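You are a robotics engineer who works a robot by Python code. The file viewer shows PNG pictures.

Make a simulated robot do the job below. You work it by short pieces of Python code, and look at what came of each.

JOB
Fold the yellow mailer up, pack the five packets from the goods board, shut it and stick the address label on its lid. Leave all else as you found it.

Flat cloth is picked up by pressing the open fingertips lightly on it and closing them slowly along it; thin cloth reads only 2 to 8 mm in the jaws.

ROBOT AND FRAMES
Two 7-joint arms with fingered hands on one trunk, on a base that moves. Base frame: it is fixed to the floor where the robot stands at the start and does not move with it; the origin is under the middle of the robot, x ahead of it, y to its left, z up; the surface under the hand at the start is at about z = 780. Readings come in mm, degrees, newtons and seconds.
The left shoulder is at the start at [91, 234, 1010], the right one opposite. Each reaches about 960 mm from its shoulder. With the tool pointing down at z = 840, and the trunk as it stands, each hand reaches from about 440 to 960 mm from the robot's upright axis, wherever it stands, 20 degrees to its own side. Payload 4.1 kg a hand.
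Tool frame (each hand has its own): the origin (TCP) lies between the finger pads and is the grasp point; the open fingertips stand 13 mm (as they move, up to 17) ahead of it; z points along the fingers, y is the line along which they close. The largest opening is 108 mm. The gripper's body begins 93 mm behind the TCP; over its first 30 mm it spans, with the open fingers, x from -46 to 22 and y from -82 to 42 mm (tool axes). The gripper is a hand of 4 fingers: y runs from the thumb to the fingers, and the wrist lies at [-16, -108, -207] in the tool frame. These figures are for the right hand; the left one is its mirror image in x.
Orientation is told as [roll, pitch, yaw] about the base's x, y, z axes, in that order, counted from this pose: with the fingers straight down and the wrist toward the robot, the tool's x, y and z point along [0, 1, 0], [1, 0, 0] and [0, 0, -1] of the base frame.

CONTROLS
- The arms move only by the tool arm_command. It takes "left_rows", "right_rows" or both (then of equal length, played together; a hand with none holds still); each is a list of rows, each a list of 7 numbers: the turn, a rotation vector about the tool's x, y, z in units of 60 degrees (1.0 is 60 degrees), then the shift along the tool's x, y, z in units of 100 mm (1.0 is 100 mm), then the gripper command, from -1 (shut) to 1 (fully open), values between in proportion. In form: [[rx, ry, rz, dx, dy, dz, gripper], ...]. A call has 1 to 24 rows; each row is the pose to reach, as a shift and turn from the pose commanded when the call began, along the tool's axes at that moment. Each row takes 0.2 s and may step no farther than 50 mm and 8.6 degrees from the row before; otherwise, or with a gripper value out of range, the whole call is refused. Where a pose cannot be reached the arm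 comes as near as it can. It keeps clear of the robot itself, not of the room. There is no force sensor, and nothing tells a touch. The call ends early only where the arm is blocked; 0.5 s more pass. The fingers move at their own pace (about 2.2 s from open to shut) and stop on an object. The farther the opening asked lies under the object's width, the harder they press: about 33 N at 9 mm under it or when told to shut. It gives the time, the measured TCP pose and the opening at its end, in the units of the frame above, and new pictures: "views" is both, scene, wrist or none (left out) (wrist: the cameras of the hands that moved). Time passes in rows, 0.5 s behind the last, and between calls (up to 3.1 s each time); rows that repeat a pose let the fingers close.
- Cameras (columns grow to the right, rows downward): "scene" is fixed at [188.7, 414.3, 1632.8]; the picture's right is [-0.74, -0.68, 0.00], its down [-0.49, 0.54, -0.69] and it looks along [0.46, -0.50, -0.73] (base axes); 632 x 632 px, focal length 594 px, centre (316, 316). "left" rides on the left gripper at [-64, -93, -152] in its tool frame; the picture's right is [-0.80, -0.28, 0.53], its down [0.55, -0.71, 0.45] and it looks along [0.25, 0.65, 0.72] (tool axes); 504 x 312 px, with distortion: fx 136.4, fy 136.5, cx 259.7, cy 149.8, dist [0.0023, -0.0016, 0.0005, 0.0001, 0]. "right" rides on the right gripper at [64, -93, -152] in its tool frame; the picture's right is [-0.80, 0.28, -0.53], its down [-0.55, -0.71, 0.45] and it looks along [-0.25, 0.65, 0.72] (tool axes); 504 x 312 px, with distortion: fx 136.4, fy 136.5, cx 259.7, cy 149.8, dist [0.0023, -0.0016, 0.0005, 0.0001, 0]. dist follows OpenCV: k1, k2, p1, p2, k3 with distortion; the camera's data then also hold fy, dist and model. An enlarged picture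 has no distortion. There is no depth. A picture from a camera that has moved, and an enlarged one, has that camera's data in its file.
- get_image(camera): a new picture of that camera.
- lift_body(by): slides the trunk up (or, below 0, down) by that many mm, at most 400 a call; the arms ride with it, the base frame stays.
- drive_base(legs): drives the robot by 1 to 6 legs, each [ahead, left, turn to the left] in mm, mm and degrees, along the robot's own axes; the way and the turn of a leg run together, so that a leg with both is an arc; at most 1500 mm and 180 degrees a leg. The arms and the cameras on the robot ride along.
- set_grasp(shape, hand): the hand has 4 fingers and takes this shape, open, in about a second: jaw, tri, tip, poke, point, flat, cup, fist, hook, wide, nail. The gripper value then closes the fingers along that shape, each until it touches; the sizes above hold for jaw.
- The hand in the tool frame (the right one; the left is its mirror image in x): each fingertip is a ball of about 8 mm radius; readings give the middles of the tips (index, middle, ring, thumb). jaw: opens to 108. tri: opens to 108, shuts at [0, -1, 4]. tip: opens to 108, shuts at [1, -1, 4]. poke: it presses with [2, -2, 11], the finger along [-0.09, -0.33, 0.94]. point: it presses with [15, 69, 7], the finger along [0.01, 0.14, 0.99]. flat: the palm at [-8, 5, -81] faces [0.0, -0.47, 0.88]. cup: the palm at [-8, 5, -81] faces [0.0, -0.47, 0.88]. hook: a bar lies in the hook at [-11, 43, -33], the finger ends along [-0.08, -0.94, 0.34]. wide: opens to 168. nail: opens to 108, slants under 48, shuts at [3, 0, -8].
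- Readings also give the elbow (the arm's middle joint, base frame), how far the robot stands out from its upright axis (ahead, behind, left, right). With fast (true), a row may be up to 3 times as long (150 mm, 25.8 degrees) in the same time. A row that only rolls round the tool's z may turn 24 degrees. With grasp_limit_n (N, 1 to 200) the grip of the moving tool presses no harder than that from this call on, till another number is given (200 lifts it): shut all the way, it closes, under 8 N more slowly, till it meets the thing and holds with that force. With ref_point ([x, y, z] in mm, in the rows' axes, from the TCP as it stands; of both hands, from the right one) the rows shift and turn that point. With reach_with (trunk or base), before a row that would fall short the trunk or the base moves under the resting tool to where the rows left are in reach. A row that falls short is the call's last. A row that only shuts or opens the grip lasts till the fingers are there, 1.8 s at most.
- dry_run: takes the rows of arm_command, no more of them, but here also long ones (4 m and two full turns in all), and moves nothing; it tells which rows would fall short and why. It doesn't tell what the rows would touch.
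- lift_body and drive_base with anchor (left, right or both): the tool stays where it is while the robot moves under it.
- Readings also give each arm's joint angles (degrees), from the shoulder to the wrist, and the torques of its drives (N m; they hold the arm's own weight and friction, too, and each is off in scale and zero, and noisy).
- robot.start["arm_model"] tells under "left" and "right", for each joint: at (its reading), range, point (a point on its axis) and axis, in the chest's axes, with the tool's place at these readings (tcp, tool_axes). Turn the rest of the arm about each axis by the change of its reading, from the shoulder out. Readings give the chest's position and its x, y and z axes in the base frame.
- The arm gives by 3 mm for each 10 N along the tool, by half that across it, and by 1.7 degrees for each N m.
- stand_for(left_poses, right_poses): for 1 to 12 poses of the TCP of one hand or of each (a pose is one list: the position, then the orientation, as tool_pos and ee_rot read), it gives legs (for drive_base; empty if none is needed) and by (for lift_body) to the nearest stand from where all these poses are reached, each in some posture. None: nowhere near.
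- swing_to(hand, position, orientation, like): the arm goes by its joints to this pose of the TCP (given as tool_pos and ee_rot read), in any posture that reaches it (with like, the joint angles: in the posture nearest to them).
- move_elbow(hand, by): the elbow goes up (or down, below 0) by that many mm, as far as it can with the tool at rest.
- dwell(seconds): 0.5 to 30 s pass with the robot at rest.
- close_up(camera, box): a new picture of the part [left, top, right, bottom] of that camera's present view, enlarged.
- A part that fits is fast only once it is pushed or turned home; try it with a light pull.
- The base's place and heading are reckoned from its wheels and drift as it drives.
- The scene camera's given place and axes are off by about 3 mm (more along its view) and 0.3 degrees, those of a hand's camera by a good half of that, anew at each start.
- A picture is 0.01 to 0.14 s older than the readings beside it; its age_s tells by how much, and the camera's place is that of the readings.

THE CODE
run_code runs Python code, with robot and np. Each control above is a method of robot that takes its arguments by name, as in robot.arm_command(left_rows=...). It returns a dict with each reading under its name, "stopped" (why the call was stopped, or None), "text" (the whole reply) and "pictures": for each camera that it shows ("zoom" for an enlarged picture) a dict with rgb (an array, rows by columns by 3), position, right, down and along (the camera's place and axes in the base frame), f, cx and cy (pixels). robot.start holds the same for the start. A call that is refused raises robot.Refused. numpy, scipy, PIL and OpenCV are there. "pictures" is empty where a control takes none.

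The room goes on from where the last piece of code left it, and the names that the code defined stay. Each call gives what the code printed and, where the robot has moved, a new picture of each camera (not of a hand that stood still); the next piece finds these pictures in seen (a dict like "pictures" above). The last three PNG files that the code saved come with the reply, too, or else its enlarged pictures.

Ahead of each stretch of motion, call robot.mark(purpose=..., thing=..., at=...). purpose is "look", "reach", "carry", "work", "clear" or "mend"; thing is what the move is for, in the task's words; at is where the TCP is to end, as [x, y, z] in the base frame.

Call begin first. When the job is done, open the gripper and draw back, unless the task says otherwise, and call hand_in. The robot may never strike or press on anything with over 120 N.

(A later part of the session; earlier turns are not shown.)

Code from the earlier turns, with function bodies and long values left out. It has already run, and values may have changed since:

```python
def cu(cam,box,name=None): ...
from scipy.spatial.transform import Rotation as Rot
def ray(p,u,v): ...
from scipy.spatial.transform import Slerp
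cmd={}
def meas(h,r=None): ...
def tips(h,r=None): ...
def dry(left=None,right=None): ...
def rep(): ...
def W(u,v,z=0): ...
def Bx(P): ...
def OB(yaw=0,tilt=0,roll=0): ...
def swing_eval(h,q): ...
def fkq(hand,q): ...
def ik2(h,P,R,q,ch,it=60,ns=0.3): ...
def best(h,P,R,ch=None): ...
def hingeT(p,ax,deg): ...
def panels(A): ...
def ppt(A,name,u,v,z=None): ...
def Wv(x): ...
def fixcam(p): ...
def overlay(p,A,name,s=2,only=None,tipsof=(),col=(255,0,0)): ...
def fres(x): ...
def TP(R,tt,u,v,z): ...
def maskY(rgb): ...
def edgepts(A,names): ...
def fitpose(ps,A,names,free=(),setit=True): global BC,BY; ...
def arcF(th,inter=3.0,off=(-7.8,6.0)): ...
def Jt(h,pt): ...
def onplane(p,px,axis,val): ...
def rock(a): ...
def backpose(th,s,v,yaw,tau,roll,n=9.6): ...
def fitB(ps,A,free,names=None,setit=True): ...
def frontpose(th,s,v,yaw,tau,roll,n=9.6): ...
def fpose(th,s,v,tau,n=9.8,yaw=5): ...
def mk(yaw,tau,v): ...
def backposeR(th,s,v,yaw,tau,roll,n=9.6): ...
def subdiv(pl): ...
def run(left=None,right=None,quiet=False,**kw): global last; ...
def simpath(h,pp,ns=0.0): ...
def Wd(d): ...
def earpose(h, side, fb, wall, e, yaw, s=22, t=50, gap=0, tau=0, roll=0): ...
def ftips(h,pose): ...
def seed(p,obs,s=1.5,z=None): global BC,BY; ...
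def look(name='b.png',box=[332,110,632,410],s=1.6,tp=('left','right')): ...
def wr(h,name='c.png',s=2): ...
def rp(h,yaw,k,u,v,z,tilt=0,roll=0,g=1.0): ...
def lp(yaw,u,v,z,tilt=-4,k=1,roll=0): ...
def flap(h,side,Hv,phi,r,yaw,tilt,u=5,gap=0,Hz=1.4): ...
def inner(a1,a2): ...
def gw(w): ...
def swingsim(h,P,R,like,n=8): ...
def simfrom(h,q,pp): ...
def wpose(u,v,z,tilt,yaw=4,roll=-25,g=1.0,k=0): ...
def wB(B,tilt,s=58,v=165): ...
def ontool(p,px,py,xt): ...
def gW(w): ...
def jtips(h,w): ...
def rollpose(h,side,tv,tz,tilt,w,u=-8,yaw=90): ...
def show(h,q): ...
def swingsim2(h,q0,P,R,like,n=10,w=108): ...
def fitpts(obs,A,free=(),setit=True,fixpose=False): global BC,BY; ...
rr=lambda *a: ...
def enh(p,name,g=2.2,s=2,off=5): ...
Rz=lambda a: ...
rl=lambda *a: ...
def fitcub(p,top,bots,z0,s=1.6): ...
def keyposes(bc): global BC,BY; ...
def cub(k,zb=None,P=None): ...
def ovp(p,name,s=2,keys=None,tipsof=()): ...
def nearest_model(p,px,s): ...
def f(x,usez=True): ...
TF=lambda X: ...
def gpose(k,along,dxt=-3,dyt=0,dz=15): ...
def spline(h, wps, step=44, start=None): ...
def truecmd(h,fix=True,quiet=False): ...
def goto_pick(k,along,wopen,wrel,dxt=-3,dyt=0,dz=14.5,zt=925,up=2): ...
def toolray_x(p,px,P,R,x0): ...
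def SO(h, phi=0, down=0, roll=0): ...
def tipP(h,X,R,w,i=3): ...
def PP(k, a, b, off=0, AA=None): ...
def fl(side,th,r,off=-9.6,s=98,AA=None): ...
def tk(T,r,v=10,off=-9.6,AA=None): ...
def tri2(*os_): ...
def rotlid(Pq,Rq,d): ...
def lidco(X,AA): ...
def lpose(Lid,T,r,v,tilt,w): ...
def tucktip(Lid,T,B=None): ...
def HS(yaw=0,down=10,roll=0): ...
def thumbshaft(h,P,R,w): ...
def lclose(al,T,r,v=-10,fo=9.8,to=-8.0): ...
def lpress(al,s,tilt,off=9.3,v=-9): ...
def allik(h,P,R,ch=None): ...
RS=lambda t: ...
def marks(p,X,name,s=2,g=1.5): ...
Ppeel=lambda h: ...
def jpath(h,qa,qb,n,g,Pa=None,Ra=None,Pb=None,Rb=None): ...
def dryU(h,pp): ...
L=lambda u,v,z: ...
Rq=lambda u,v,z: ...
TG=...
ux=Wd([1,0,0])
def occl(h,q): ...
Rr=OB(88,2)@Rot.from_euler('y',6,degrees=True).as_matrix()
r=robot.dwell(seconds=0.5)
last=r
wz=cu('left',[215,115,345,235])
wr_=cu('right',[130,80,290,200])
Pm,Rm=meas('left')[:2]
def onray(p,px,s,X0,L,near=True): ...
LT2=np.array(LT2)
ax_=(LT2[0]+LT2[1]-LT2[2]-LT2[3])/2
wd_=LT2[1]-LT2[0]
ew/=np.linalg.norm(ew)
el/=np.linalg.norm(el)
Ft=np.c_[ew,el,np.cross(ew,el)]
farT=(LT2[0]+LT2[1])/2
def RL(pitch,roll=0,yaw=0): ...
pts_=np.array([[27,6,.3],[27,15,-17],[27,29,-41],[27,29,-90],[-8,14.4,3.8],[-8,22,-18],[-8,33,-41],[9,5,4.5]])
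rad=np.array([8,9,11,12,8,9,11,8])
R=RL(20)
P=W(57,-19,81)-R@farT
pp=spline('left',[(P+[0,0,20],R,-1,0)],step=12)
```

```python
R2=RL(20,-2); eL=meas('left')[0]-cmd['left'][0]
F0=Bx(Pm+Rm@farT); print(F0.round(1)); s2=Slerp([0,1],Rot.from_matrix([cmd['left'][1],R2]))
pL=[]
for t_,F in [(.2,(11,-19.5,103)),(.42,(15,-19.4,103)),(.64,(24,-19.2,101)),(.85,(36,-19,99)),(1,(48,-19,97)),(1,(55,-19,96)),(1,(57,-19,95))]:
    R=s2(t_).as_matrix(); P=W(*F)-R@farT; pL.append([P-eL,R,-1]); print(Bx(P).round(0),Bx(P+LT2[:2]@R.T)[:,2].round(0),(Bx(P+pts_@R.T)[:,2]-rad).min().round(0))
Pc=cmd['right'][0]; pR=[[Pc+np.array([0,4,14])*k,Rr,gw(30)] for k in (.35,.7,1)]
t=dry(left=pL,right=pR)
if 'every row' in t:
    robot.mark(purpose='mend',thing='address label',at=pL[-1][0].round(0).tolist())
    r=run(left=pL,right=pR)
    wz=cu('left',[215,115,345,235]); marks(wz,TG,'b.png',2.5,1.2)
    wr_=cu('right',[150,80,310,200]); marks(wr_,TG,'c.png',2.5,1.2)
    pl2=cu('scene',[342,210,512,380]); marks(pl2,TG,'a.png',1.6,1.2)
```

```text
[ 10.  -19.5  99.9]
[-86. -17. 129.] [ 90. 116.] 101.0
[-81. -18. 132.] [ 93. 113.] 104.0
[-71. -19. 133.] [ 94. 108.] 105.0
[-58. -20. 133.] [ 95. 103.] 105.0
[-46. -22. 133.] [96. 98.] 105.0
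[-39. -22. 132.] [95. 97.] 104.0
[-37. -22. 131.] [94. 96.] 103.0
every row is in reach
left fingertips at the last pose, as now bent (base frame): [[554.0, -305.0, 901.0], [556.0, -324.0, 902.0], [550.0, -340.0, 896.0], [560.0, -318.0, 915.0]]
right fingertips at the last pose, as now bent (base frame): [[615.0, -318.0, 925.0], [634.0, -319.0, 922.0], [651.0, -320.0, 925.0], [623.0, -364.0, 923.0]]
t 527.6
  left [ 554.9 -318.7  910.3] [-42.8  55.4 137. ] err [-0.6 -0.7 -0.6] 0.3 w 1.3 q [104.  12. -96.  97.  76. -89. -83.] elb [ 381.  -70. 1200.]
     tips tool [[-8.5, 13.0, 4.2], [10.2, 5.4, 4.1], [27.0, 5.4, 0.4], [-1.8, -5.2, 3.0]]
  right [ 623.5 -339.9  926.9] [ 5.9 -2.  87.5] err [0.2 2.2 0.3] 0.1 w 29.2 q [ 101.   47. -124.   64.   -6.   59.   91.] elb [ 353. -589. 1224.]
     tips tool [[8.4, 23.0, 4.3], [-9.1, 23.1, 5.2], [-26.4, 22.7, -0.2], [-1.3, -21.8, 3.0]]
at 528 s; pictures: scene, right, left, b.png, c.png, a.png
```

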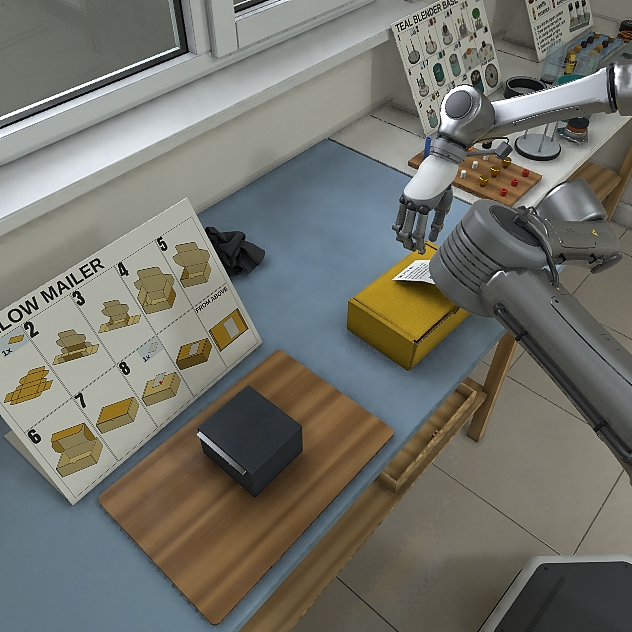

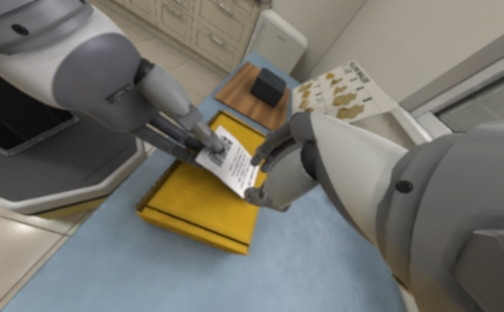

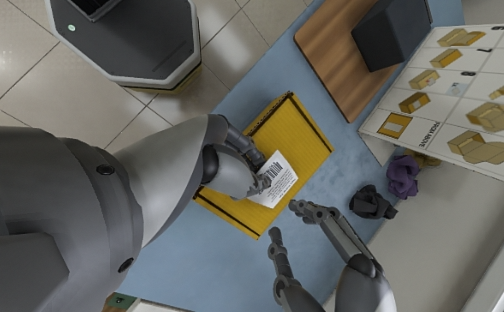

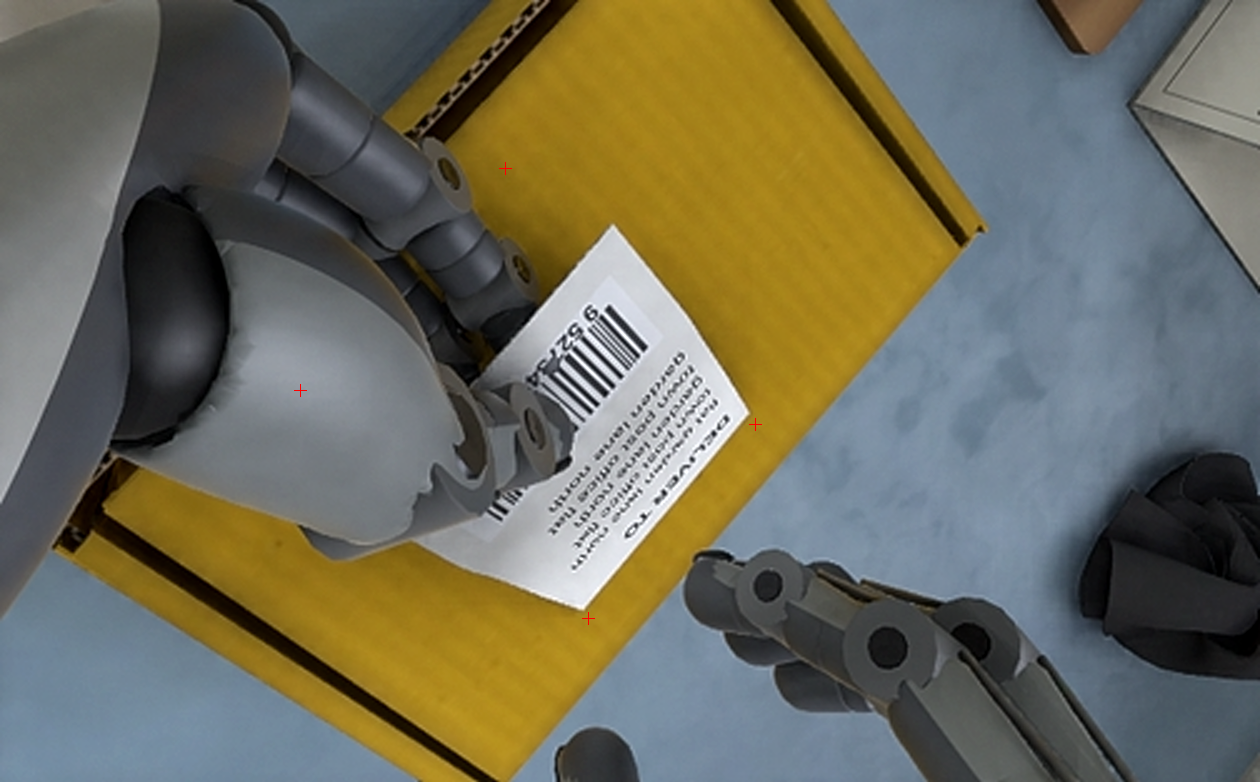

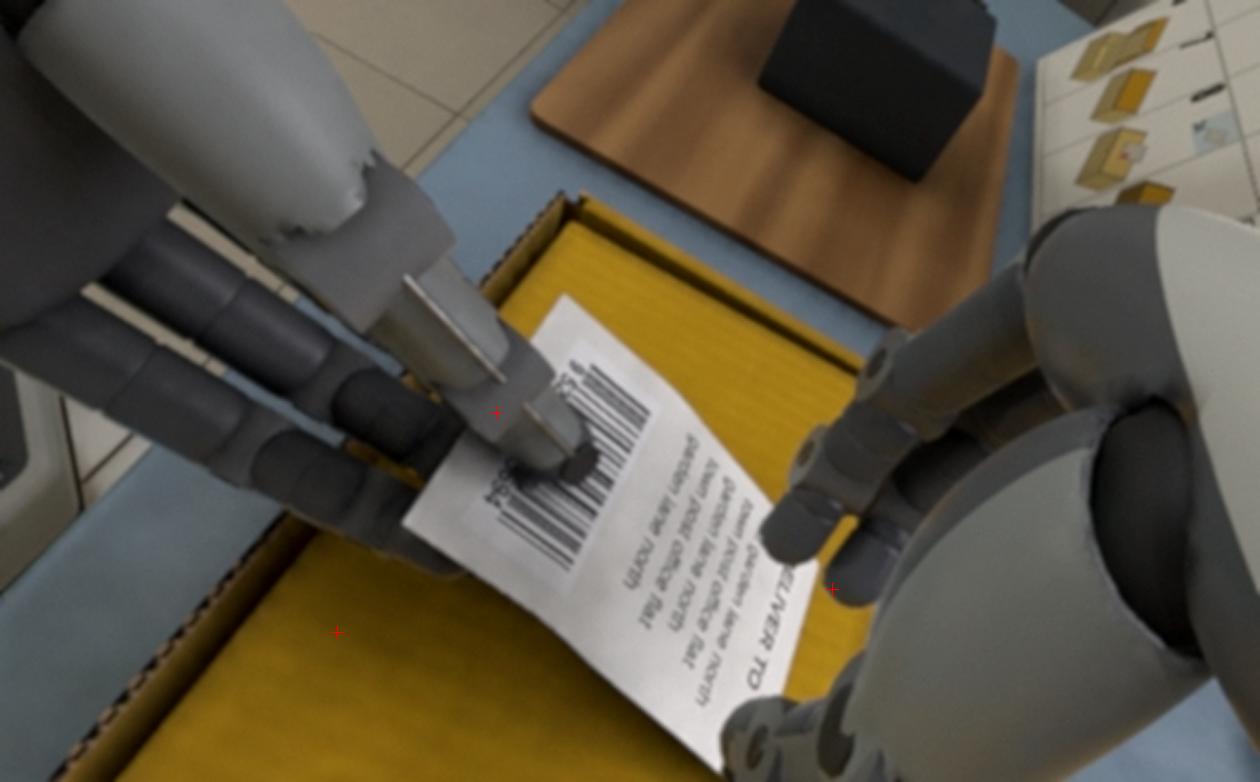

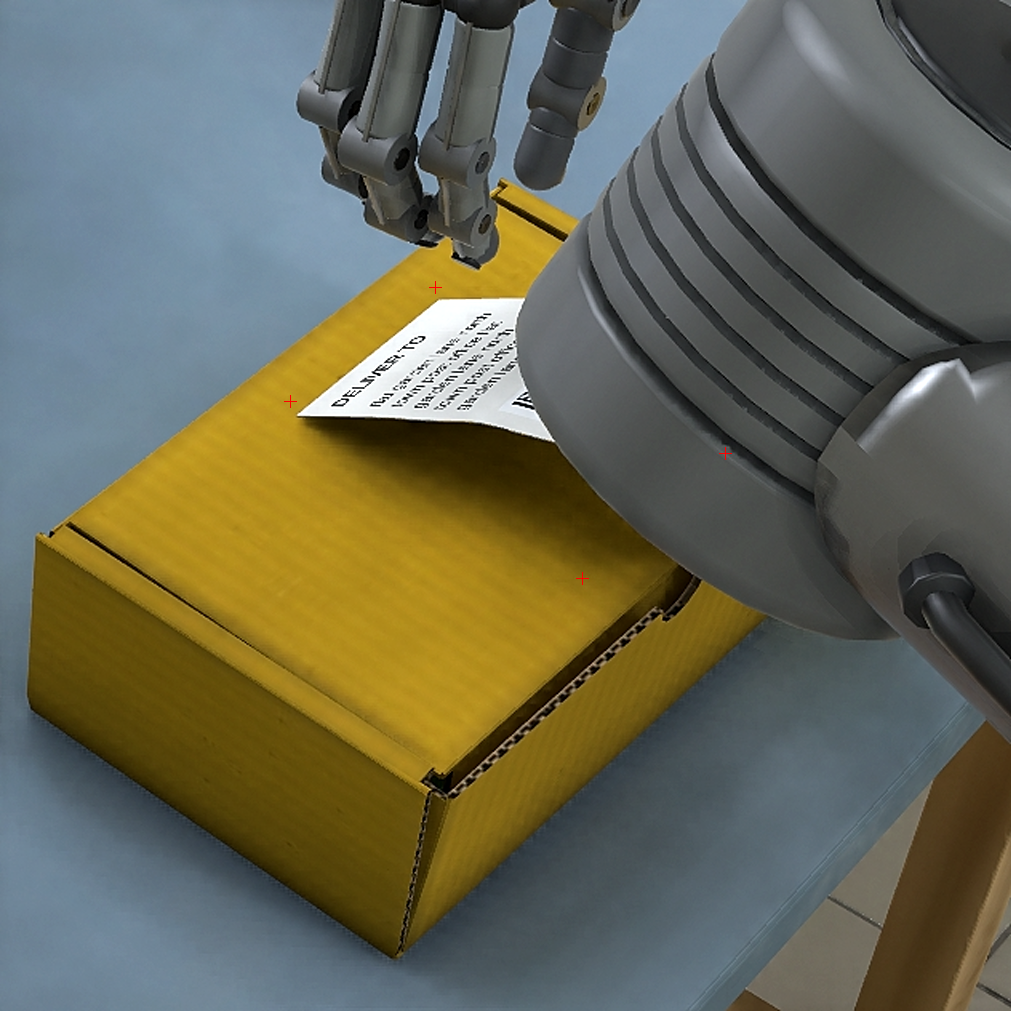

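```python
for nm,a,b in [('far L',(749,412),(297,416)),('far R',(583,609),(439,299))]:
    X,e=tri2((wz,a,2.5),(pl2,b,1.6)); print(nm,Bx(X).round(1),e)
Tt=np.array(last['right_fingertips'])
bestk=min(((np.ptp((Tt@(OB(89,ti)@Rot.from_euler('y',ro,degrees=True).as_matrix()).T)[:,2]),ti,ro) for ti in np.arange(-4,6,.5) for ro in np.arange(3,10,.5))); print(bestk)
Rr=OB(89,bestk[1])@Rot.from_euler('y',bestk[2],degrees=True).as_matrix(); TR=Tt@Rr.T; print(TR.round(1))
zt=81.5+8-TR[:,2].mean(); print(zt)
eL=meas('left')[0]-cmd['left'][0]; eR=meas('right')[0]-cmd['right'][0]; print(Bx(meas('left')[0]).round(1))
L=lambda u,v,z: [W(u,v,z)-eL,R2,-1]; Rq=lambda u,v,z: [W(u,v,z)-eR,Rr,gw(30)]
pL=[L(-36.5,-22.5,126),L(-36,-22.5,120),L(-35.5,-22.5,116),L(-35,-22.5,114),L(-34,-22.5,114),L(-33,-22.5,114)]
pR=[Rq(28,-33,140),Rq(25,-23,128),Rq(23.5,-20,116),Rq(23,-19.5,106),Rq(23,-19.5,99),Rq(23,-19.5,zt+1),Rq(23,-19.5,zt-2.5),Rq(23,-19.5,zt-4.5)]
t=dry(left=pL,right=pR)
if 'every row' in t:
    robot.mark(purpose='work',thing='address label',at=pR[-1][0].round(0).tolist())
    r=run(left=pL,right=pR); print(Bx(tips('right')).round(1),Bx(tips('left')).round(1))
    wz=cu('left',[215,115,345,235]); marks(wz,TG,'b.png',2.5,1.2)
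    wr_=cu('right',[150,90,330,225]); marks(wr_,TG,'c.png',2.5,1.2)
    pl2=cu('scene',[342,210,512,380]); marks(pl2,TG,'a.png',1.6,1.2)
```

```text
far L [53.1 20.5 78.5] [0.8, 0.8]
far R [ 54.7 -56.1  78.2] [0.6, 0.6]
(np.float64(3.1617952760752743), np.float64(4.0), np.float64(7.5))
[[ -8.3  23.4  -1.6]
 [  9.   23.3  -4.7]
 [ 26.8  22.2  -1.7]
 [  0.3 -21.5  -4.7]]
92.64610640196446
[-37.3 -21.9 130.5]
every row is in reach
left fingertips at the last pose, as now bent (base frame): [[559.0, -306.0, 885.0], [560.0, -325.0, 885.0], [555.0, -341.0, 880.0], [565.0, -318.0, 898.0]]
right fingertips at the last pose, as now bent (base frame): [[606.0, -295.0, 867.0], [625.0, -295.0, 864.0], [642.0, -296.0, 866.0], [615.0, -341.0, 863.0]]
t 529.7
  left [ 559.2 -318.8  895. ] [-42.7  55.4 137. ] err [-0.6 -0.2  0.6] 0.3 w 0.0 q [103.  11. -98.  96.  75. -88. -83.] elb [ 380.  -75. 1191.]
     tips tool [[-8.5, 13.0, 4.2], [10.0, 5.6, 4.6], [27.0, 5.4, 0.4], [-1.8, -5.2, 3.0]]
  right [ 615.7 -316.3  874.7] [ 7.5 -3.8 88.4] err [0.6 2.8 7.1] 0.2 w 30.6 q [  95.   44. -122.   63.   -5.   57.   89.] elb [ 363. -577. 1187.]
     tips tool [[8.4, 23.0, 4.3], [-9.1, 23.1, 5.2], [-26.4, 22.7, -0.2], [-1.3, -21.8, 3.0]]
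[[ 15.    4.4  93.3]
 [ 32.2   4.3  90.1]
 [ 50.1   3.4  93.2]
 [ 23.9 -40.5  90.3]] [[-34.   -8.8 106. ]
 [-32.1 -28.6 104.8]
 [-37.2 -44.7 100.2]
 [-28.  -22.1 118.9]]
at 530 s; pictures: scene, right, left, b.png, c.png, a.png
```

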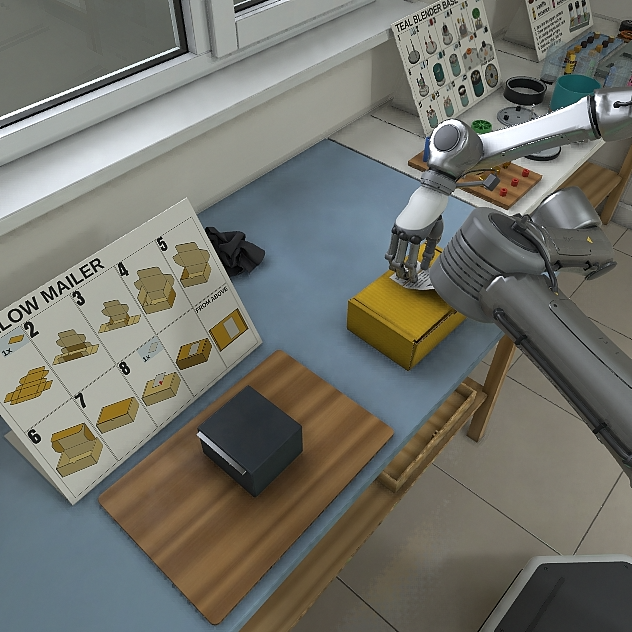

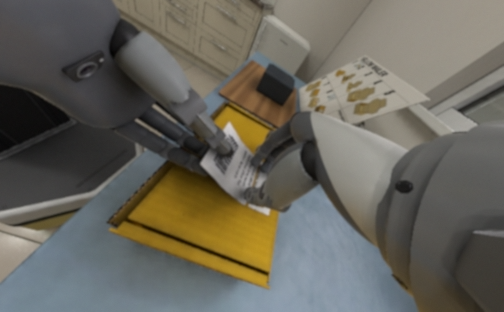

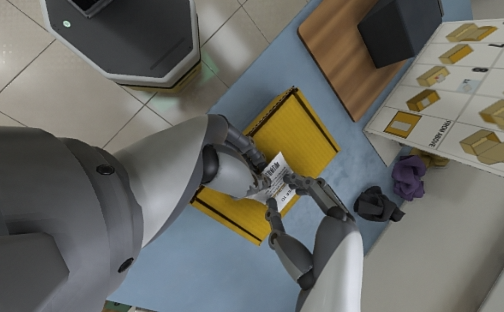

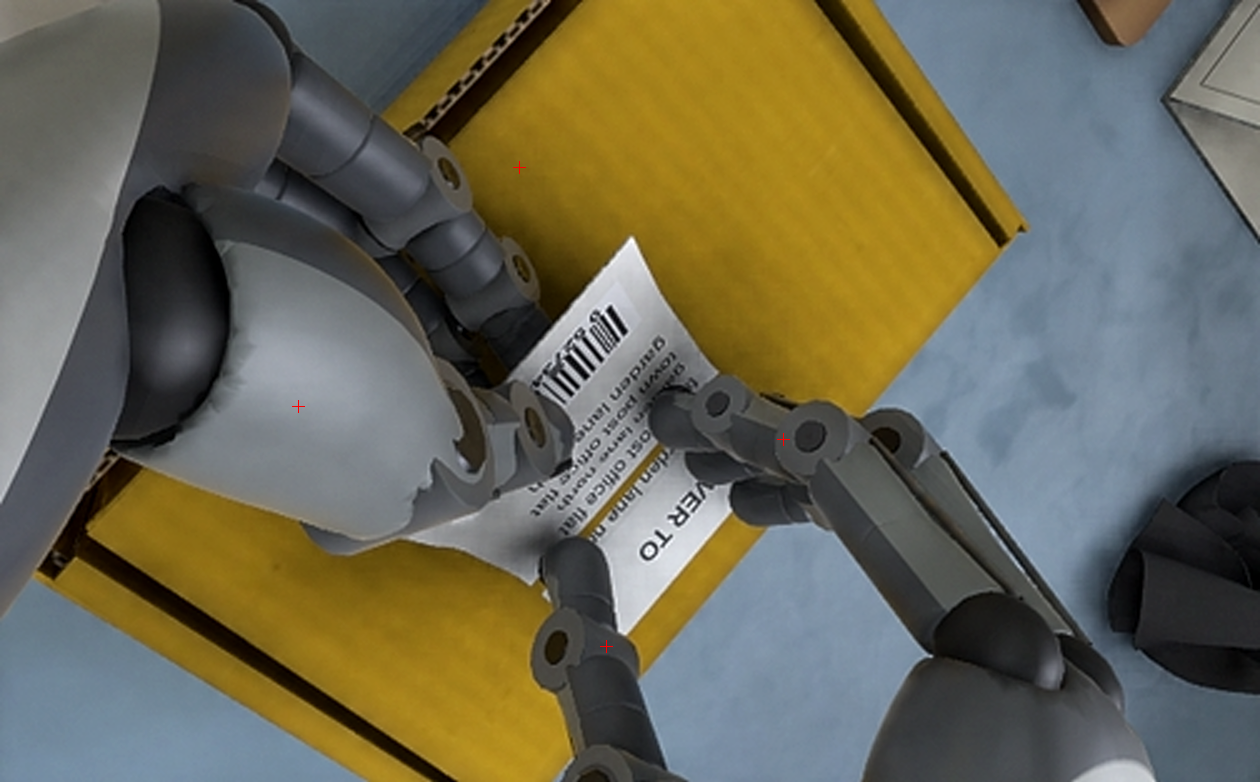

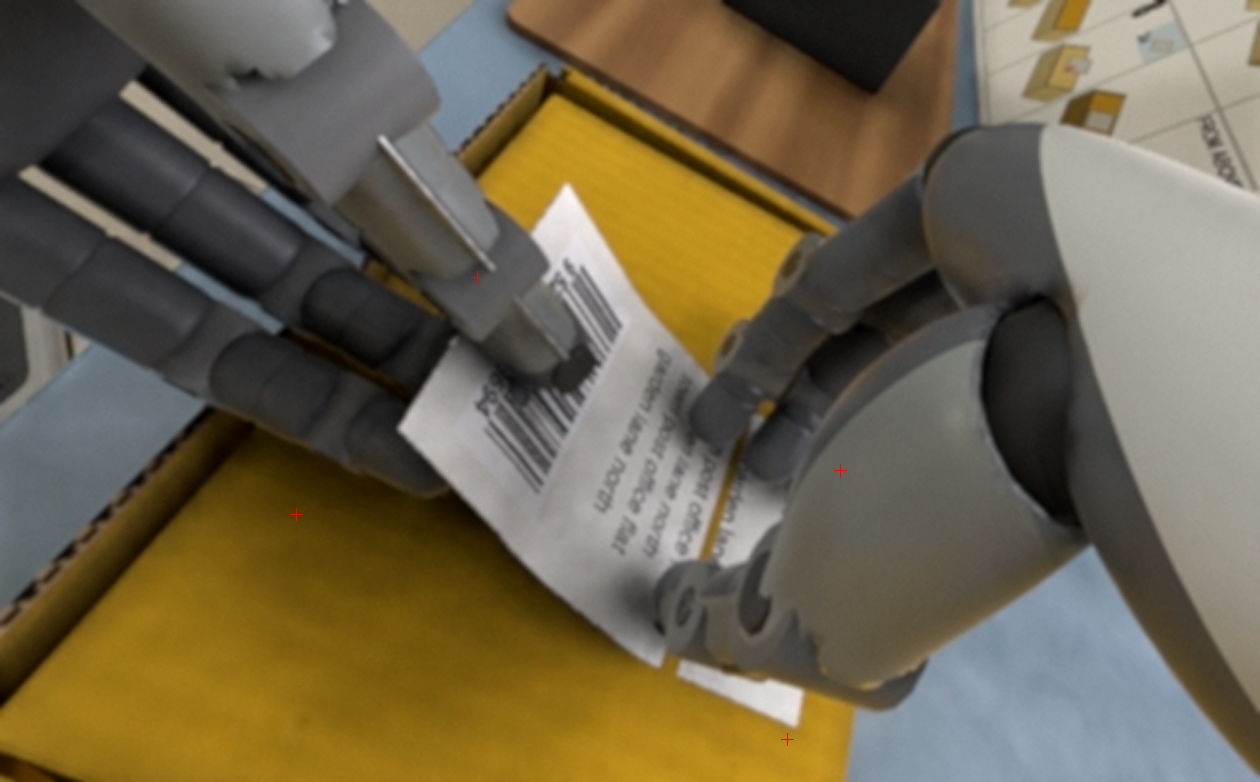

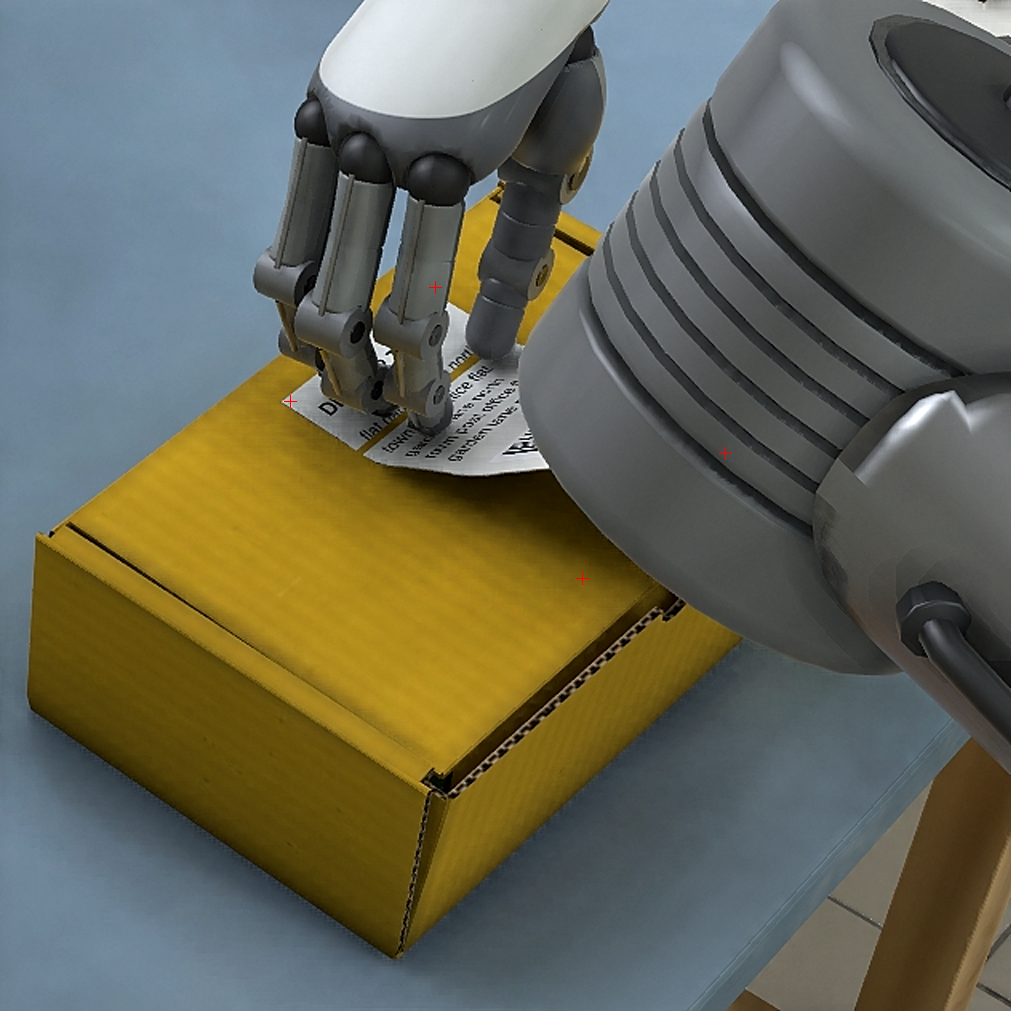

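```python
P0=cmd['left'][0]; yt=R2[:,1]; print(yt.round(2))
pp=[[P0,R2,gw(10)],[P0-yt*3,R2,gw(20)],[P0-yt*7,R2,gw(28)],[P0-yt*10,R2,gw(36)],[P0-yt*11,R2,gw(36)]]
robot.mark(purpose='clear',thing='address label',at=(P0-ux*45+[0,0,20]).round(0).tolist())
r=run(left=pp); print(Bx(tips('left')).round(1))
wr1=cu('right',[150,90,330,225]); marks(wr1,TG,'a.png',2.5,1.2)
P1=cmd['left'][0]
r=run(left=[[P1-ux*4,R2,gw(36)],[P1-ux*8,R2,gw(36)]]); print(Bx(tips('left')).round(1))
wz=cu('left',[215,115,345,235]); marks(wz,TG,'b.png',2.5,1.2)
wr_=cu('right',[150,90,330,225]); marks(wr_,TG,'c.png',2.5,1.2)
```

```text
[-0.4  0.4 -0.8]
t 532.0
  left [ 562.8 -322.8  903.7] [-42.8  55.4 137. ] err [-1.6  0.1  0.2] 0.3 w 36.0 q [104.  11. -97.  94.  75. -88. -85.] elb [ 381.  -72. 1190.]
     tips tool [[-7.8, 25.7, 3.6], [9.6, 24.9, 4.1], [27.8, 26.4, -0.3], [2.1, -26.0, 3.1]]
  right [ 615.6 -316.   874.4] [ 7.3 -3.5 88.5] err [0.5 3.1 6.8] 0.5 w 30.9 q [  95.   44. -122.   63.   -5.   57.   89.] elb [ 366. -574. 1188.]
     tips tool [[8.4, 23.0, 4.3], [-9.1, 23.1, 5.2], [-26.4, 22.7, -0.2], [-1.3, -21.8, 3.0]]
[[-36.3  -8.6 104.3]
 [-36.9 -24.8  98. ]
 [-43.  -41.4  91.6]
 [-15.9 -37.6 143.2]]
t 533.0
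  left [ 555.6 -322.6  903.4] [-42.7  55.5 136.9] err [-0.8  0.2 -0.1] 0.4 w 36.2 q [104.  11. -97.  96.  76. -89. -83.] elb [ 382.  -74. 1195.]
     tips tool [[-7.8, 25.7, 3.6], [9.6, 24.9, 4.1], [27.2, 25.4, -0.1], [2.3, -26.8, 2.4]]
  right [ 615.5 -315.9  874.5] [ 7.2 -3.7 88.5] err [0.4 3.2 6.9] 0.4 w 30.3 q [  95.   44. -122.   63.   -5.   57.   89.] elb [ 366. -574. 1188.]
     tips tool [[8.4, 23.0, 4.3], [-9.1, 23.1, 5.2], [-26.4, 22.7, -0.2], [-1.3, -21.8, 3.0]]
[[-43.4  -8.5 103.9]
 [-44.1 -24.7  97.7]
 [-49.6 -41.1  92.3]
 [-23.4 -38.  143.8]]
at 533 s; pictures: scene, left, a.png, b.png, c.png
```

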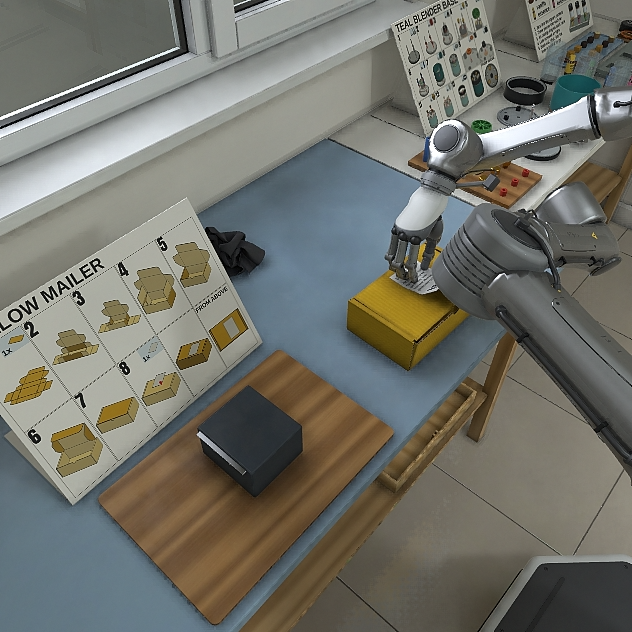

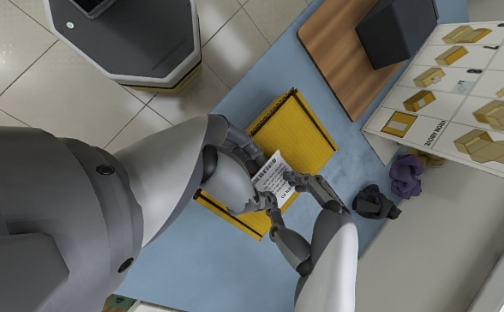

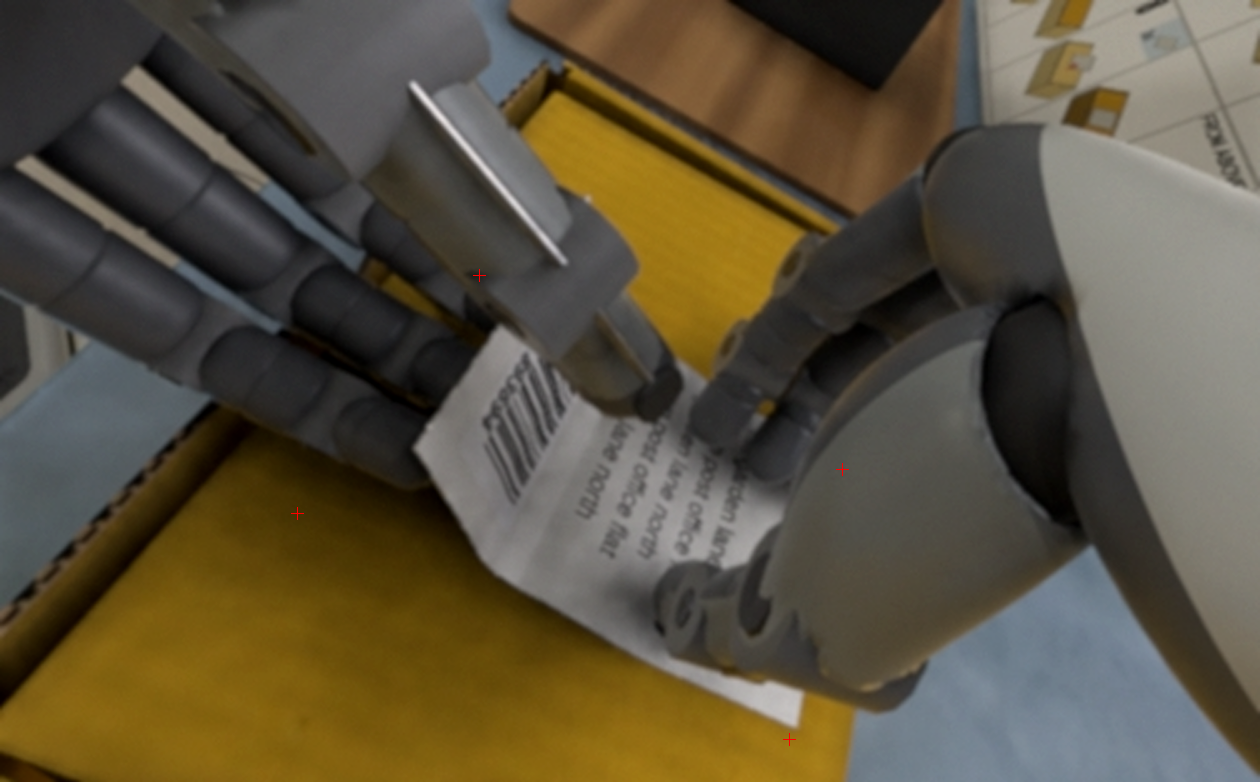

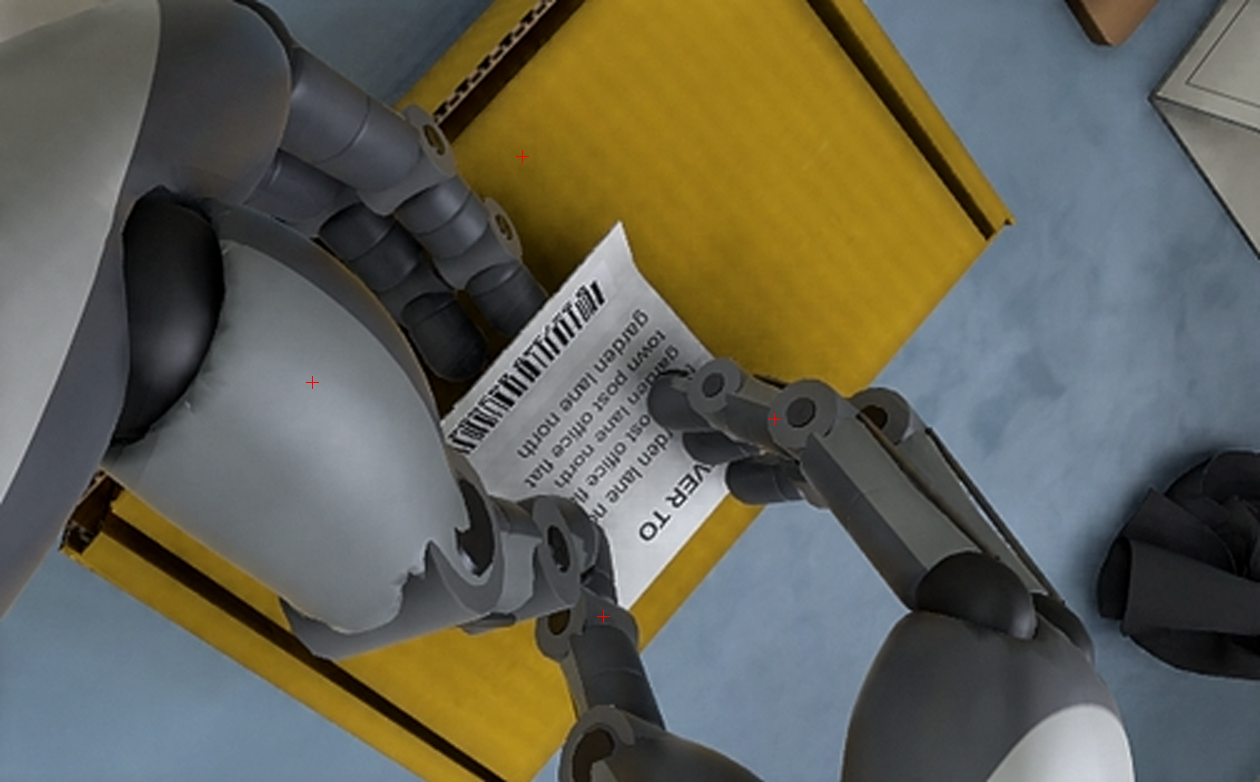

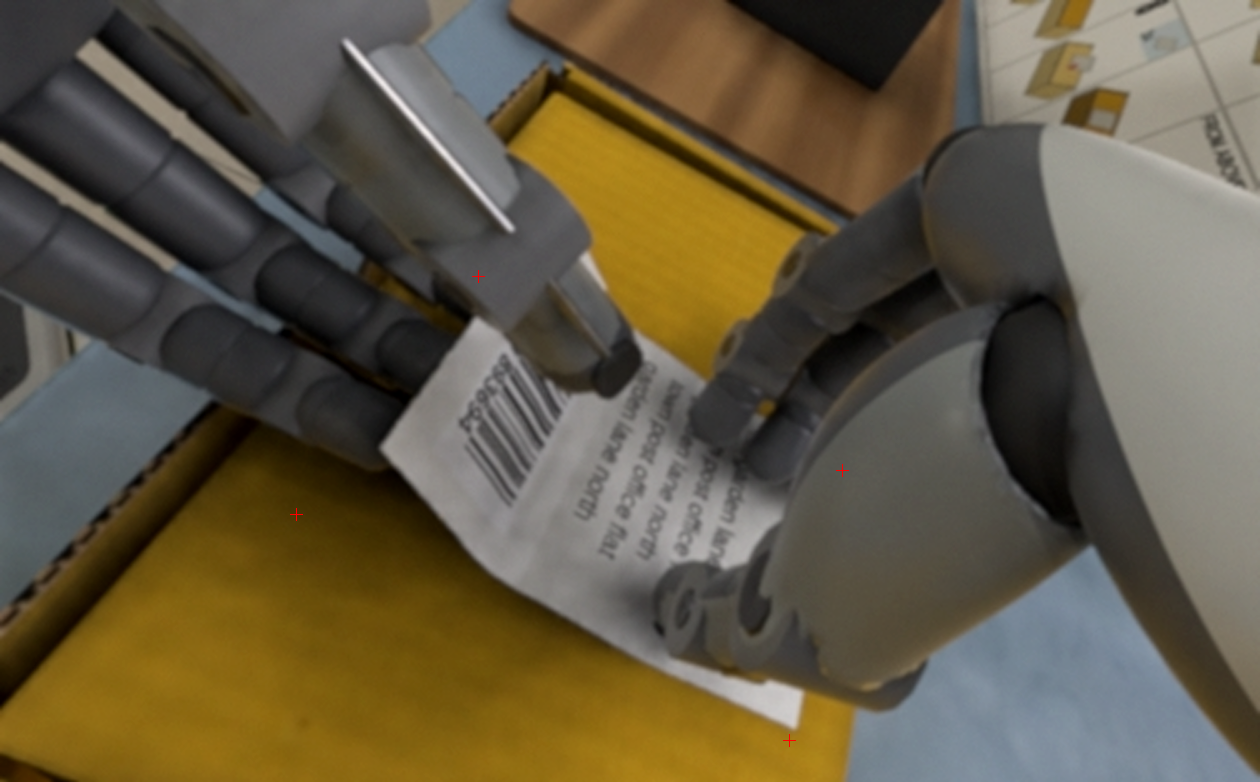

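```python
P1=cmd['left'][0]
r=run(left=[[P1-ux*8,R2,gw(36)],[P1-ux*20+[0,0,2],R2,gw(36)],[P1-ux*34+[0,0,6],R2,gw(36)],[P1-ux*44+[0,3,14],R2,gw(36)]]); print(Bx(tips('left')).round(1))
wz=cu('left',[215,115,345,235]); marks(wz,TG,'b.png',2.5,1.2)
wr_=cu('right',[150,90,330,225]); marks(wr_,TG,'c.png',2.5,1.2)
```

```text
t 534.8
  left [ 512.9 -318.   917.9] [-42.8  55.4 137. ] err [0.5 1.4 0.4] 0.3 w 36.2 q [106.  12. -95. 104.  78. -91. -77.] elb [ 381.  -73. 1213.]
     tips tool [[-7.8, 25.7, 3.6], [9.6, 24.9, 4.1], [27.5, 26.1, -0.7], [2.3, -26.8, 2.4]]
  right [ 616.8 -316.4  873. ] [ 7.2 -3.7 88.5] err [1.7 2.7 5.4] 0.4 w 30.6 q [  96.   44. -122.   63.   -5.   57.   89.] elb [ 366. -574. 1188.]
     tips tool [[8.4, 23.0, 4.3], [-9.1, 23.1, 5.2], [-26.4, 22.7, -0.2], [-1.3, -21.8, 3.0]]
[[-86.2  -4.3 118.5]
 [-86.9 -20.5 112.2]
 [-93.2 -36.9 106.3]
 [-66.1 -33.8 158.3]]
at 535 s; pictures: scene, left, b.png, c.png
```

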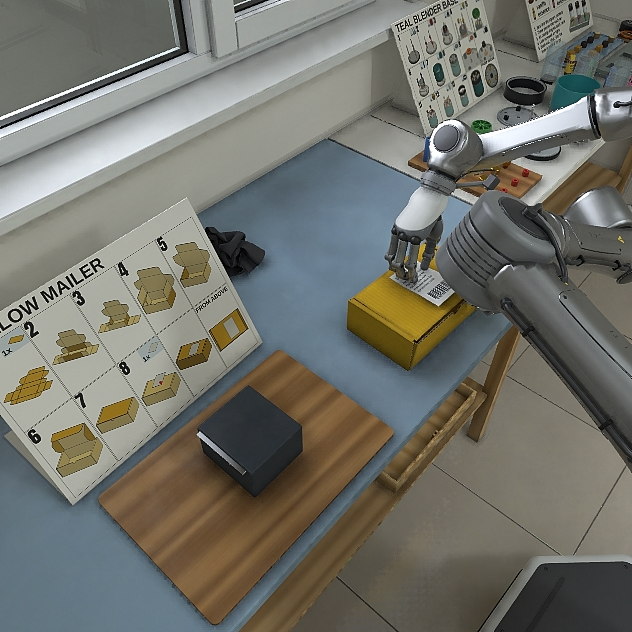

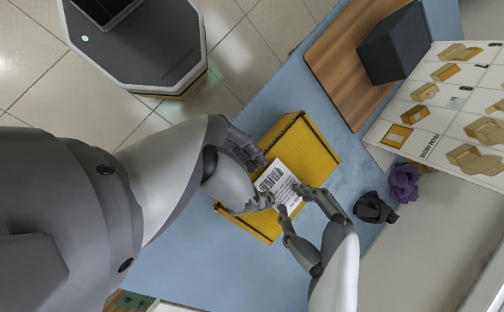

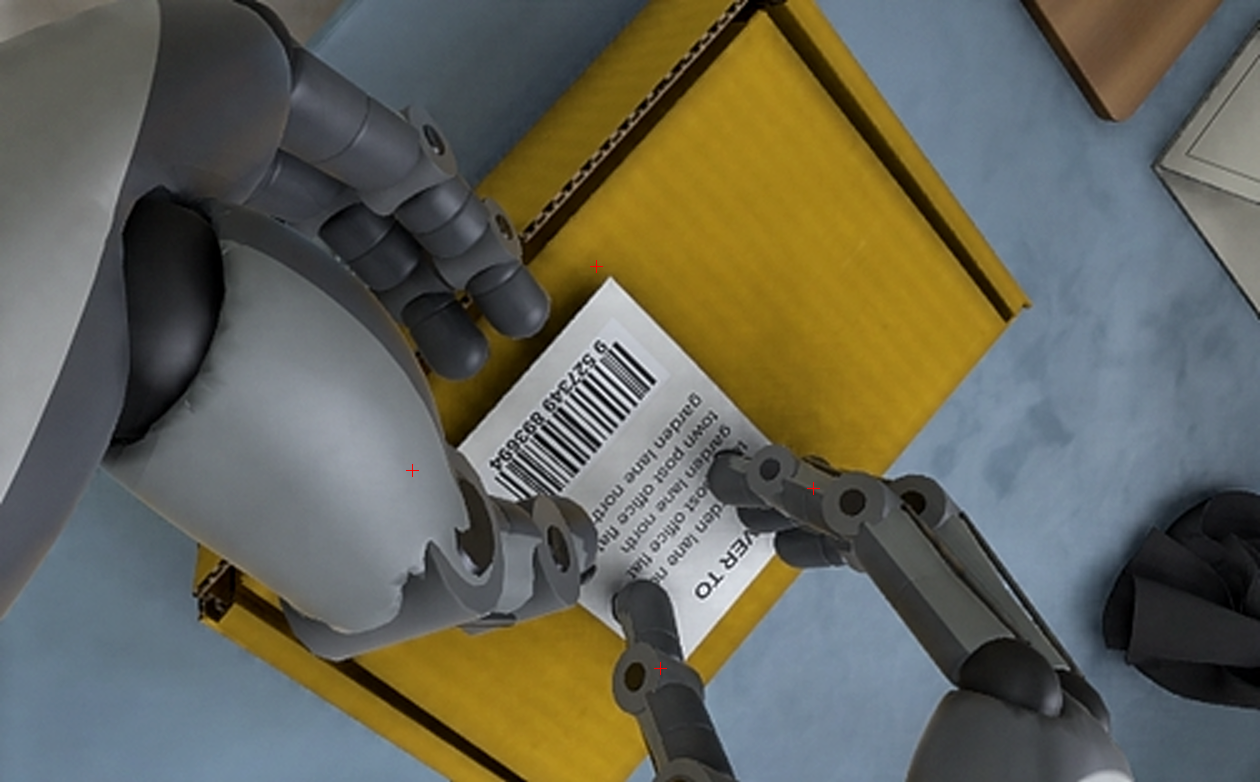

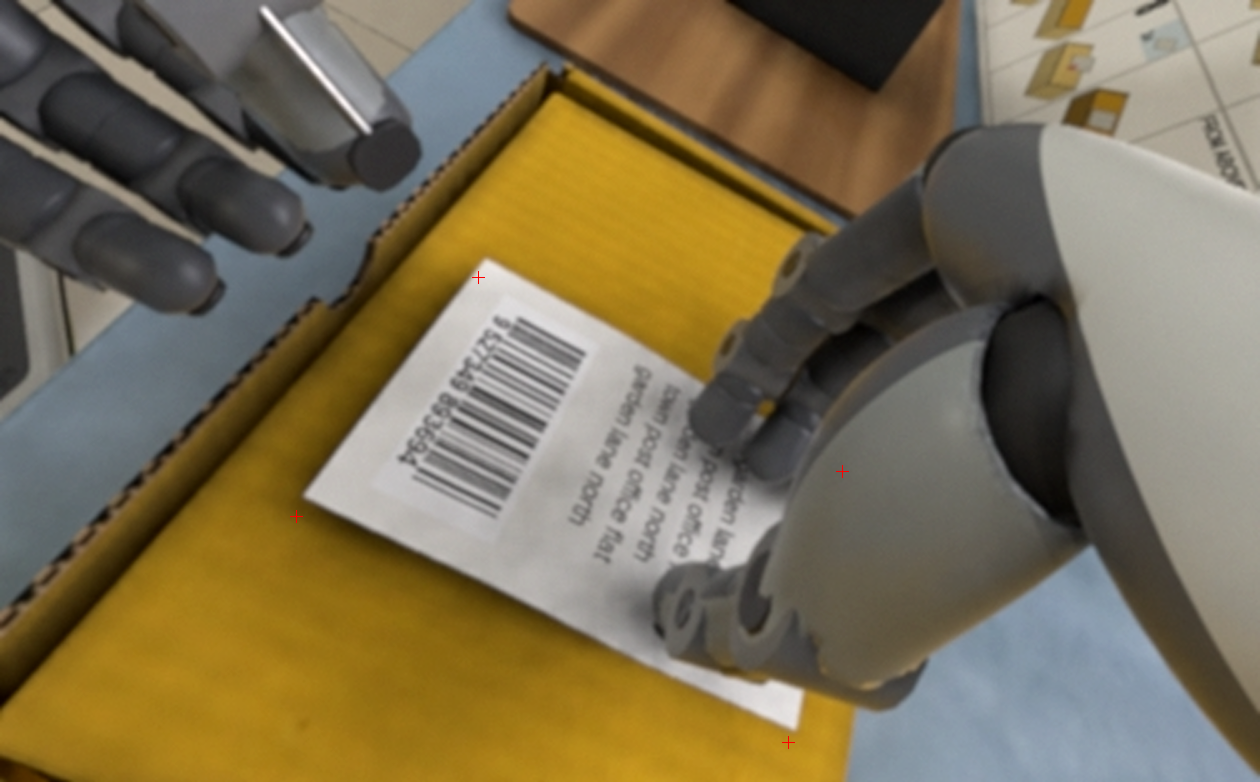

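```python
w=22; Tt=np.array([[8.4,w/2+7.8,4.3],[-9.3,w/2+7.8,4.7],[-26.6,w/2+7.6,0],[-.7,-w/2-7.5,3.]])
bk=min(((np.ptp((Tt[[0,1,3]]@(OB(90,ti)@Rot.from_euler('y',ro,degrees=True).as_matrix()).T)[:,2]),ti,ro) for ti in np.arange(-4,6,.5) for ro in np.arange(-4,6,.5))); print(bk)
Rt=OB(90,bk[1])@Rot.from_euler('y',bk[2]+1,degrees=True).as_matrix(); TR=Tt@Rt.T; print(TR.round(1))
zt=90.6-TR[:,2].min(); eR=np.array([.3,2.,0.])
Rq=lambda u,v,z: [W(u,v,z)-eR,Rt,gw(w)]
uc,vc=2.5,-19
taps=[(44,-9.5),(44,9.5),(15,9.5),(15,-9.5),(-15,-9.5),(-15,9.5),(-43,9.5),(-43,-9.5)]
def taprows(tp,prev):
    out=[]
    for a,b in tp:
        out+=[Rq(prev[0],prev[1],zt+7),Rq(uc+a,vc+b,zt+7),Rq(uc+a,vc+b,zt-3.5),Rq(uc+a,vc+b,zt-4.5)]; prev=(uc+a,vc+b)
    return out,prev
pR1,pv=taprows(taps[:4],(23,-19.5)); pR1[0][1]=Slerp([0,1],Rot.from_matrix([cmd['right'][1],Rt]))(.3).as_matrix(); pR1[0][2]=gw(30)
pR1=[[cmd['right'][0]+[0,0,9],cmd['right'][1],gw(30)]]+pR1
P0=cmd['left'][0]
pL=spline('left',[(P0+[-8,110,62],OB(183,-66),gw(55),70),([580,220,990],OB(180,-62),gw(90),0)])
print(len(pL),len(pR1)); t=dry(left=pL,right=pR1)
if 'every row' in t:
    robot.mark(purpose='work',thing='address label',at=pR1[-1][0].round(0).tolist())
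    r=run(left=pL,right=pR1); print(Bx(tips('right')).round(1))
    wr_=cu('right',[150,90,330,225]); marks(wr_,TG,'c.png',2.5,1.2)
    pl2=cu('scene',[342,210,512,380]); marks(pl2,TG,'a.png',1.6,1.2)
```

```text
(np.float64(0.1541106545426687), np.float64(2.5), np.float64(-1.5))
[[ -8.2  19.   -3.5]
 [  9.5  18.9  -3.8]
 [ 26.8  18.3   1. ]
 [  0.6 -18.4  -3.8]]
14 17
every row is in reach
left fingertips at the last pose, as now bent (base frame): [[571.0, 228.0, 965.0], [572.0, 211.0, 966.0], [567.0, 192.0, 967.0], [595.0, 218.0, 1012.0]]
right fingertips at the last pose, as now bent (base frame): [[600.0, -304.0, 867.0], [619.0, -304.0, 866.0], [636.0, -304.0, 872.0], [610.0, -350.0, 866.0]]
t 539.3
  left [580.3 219.1 991.7] [  0.1  61.8 179.8] err [ 0.3 -0.9  1.7] 0.3 w 90.3 q [  90.   92.  -92.  122.   81.  -60. -127.] elb [ 147.  369. 1233.]
     tips tool [[-8.9, 52.1, 3.9], [10.7, 51.7, 4.4], [28.3, 52.4, 1.6], [6.3, -53.5, 3.3]]
  right [ 610.1 -325.1  873.7] [-0.8 -2.2 89.5] err [0.7 2.7 4. ] 0.4 w 22.1 q [  97.   48. -122.   73.   -9.   46.   86.] elb [ 355. -599. 1209.]
     tips tool [[7.4, 17.6, 4.4], [-9.9, 17.6, 4.2], [-27.2, 18.4, 0.0], [-0.9, -19.4, 2.5]]
[[ 10.6 -10.1  90.1]
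 [ 27.9 -10.1  90.5]
 [ 45.1  -9.4  95. ]
 [ 18.9 -47.1  90.7]]
at 539 s; pictures: scene, right, left, c.png, a.png
```

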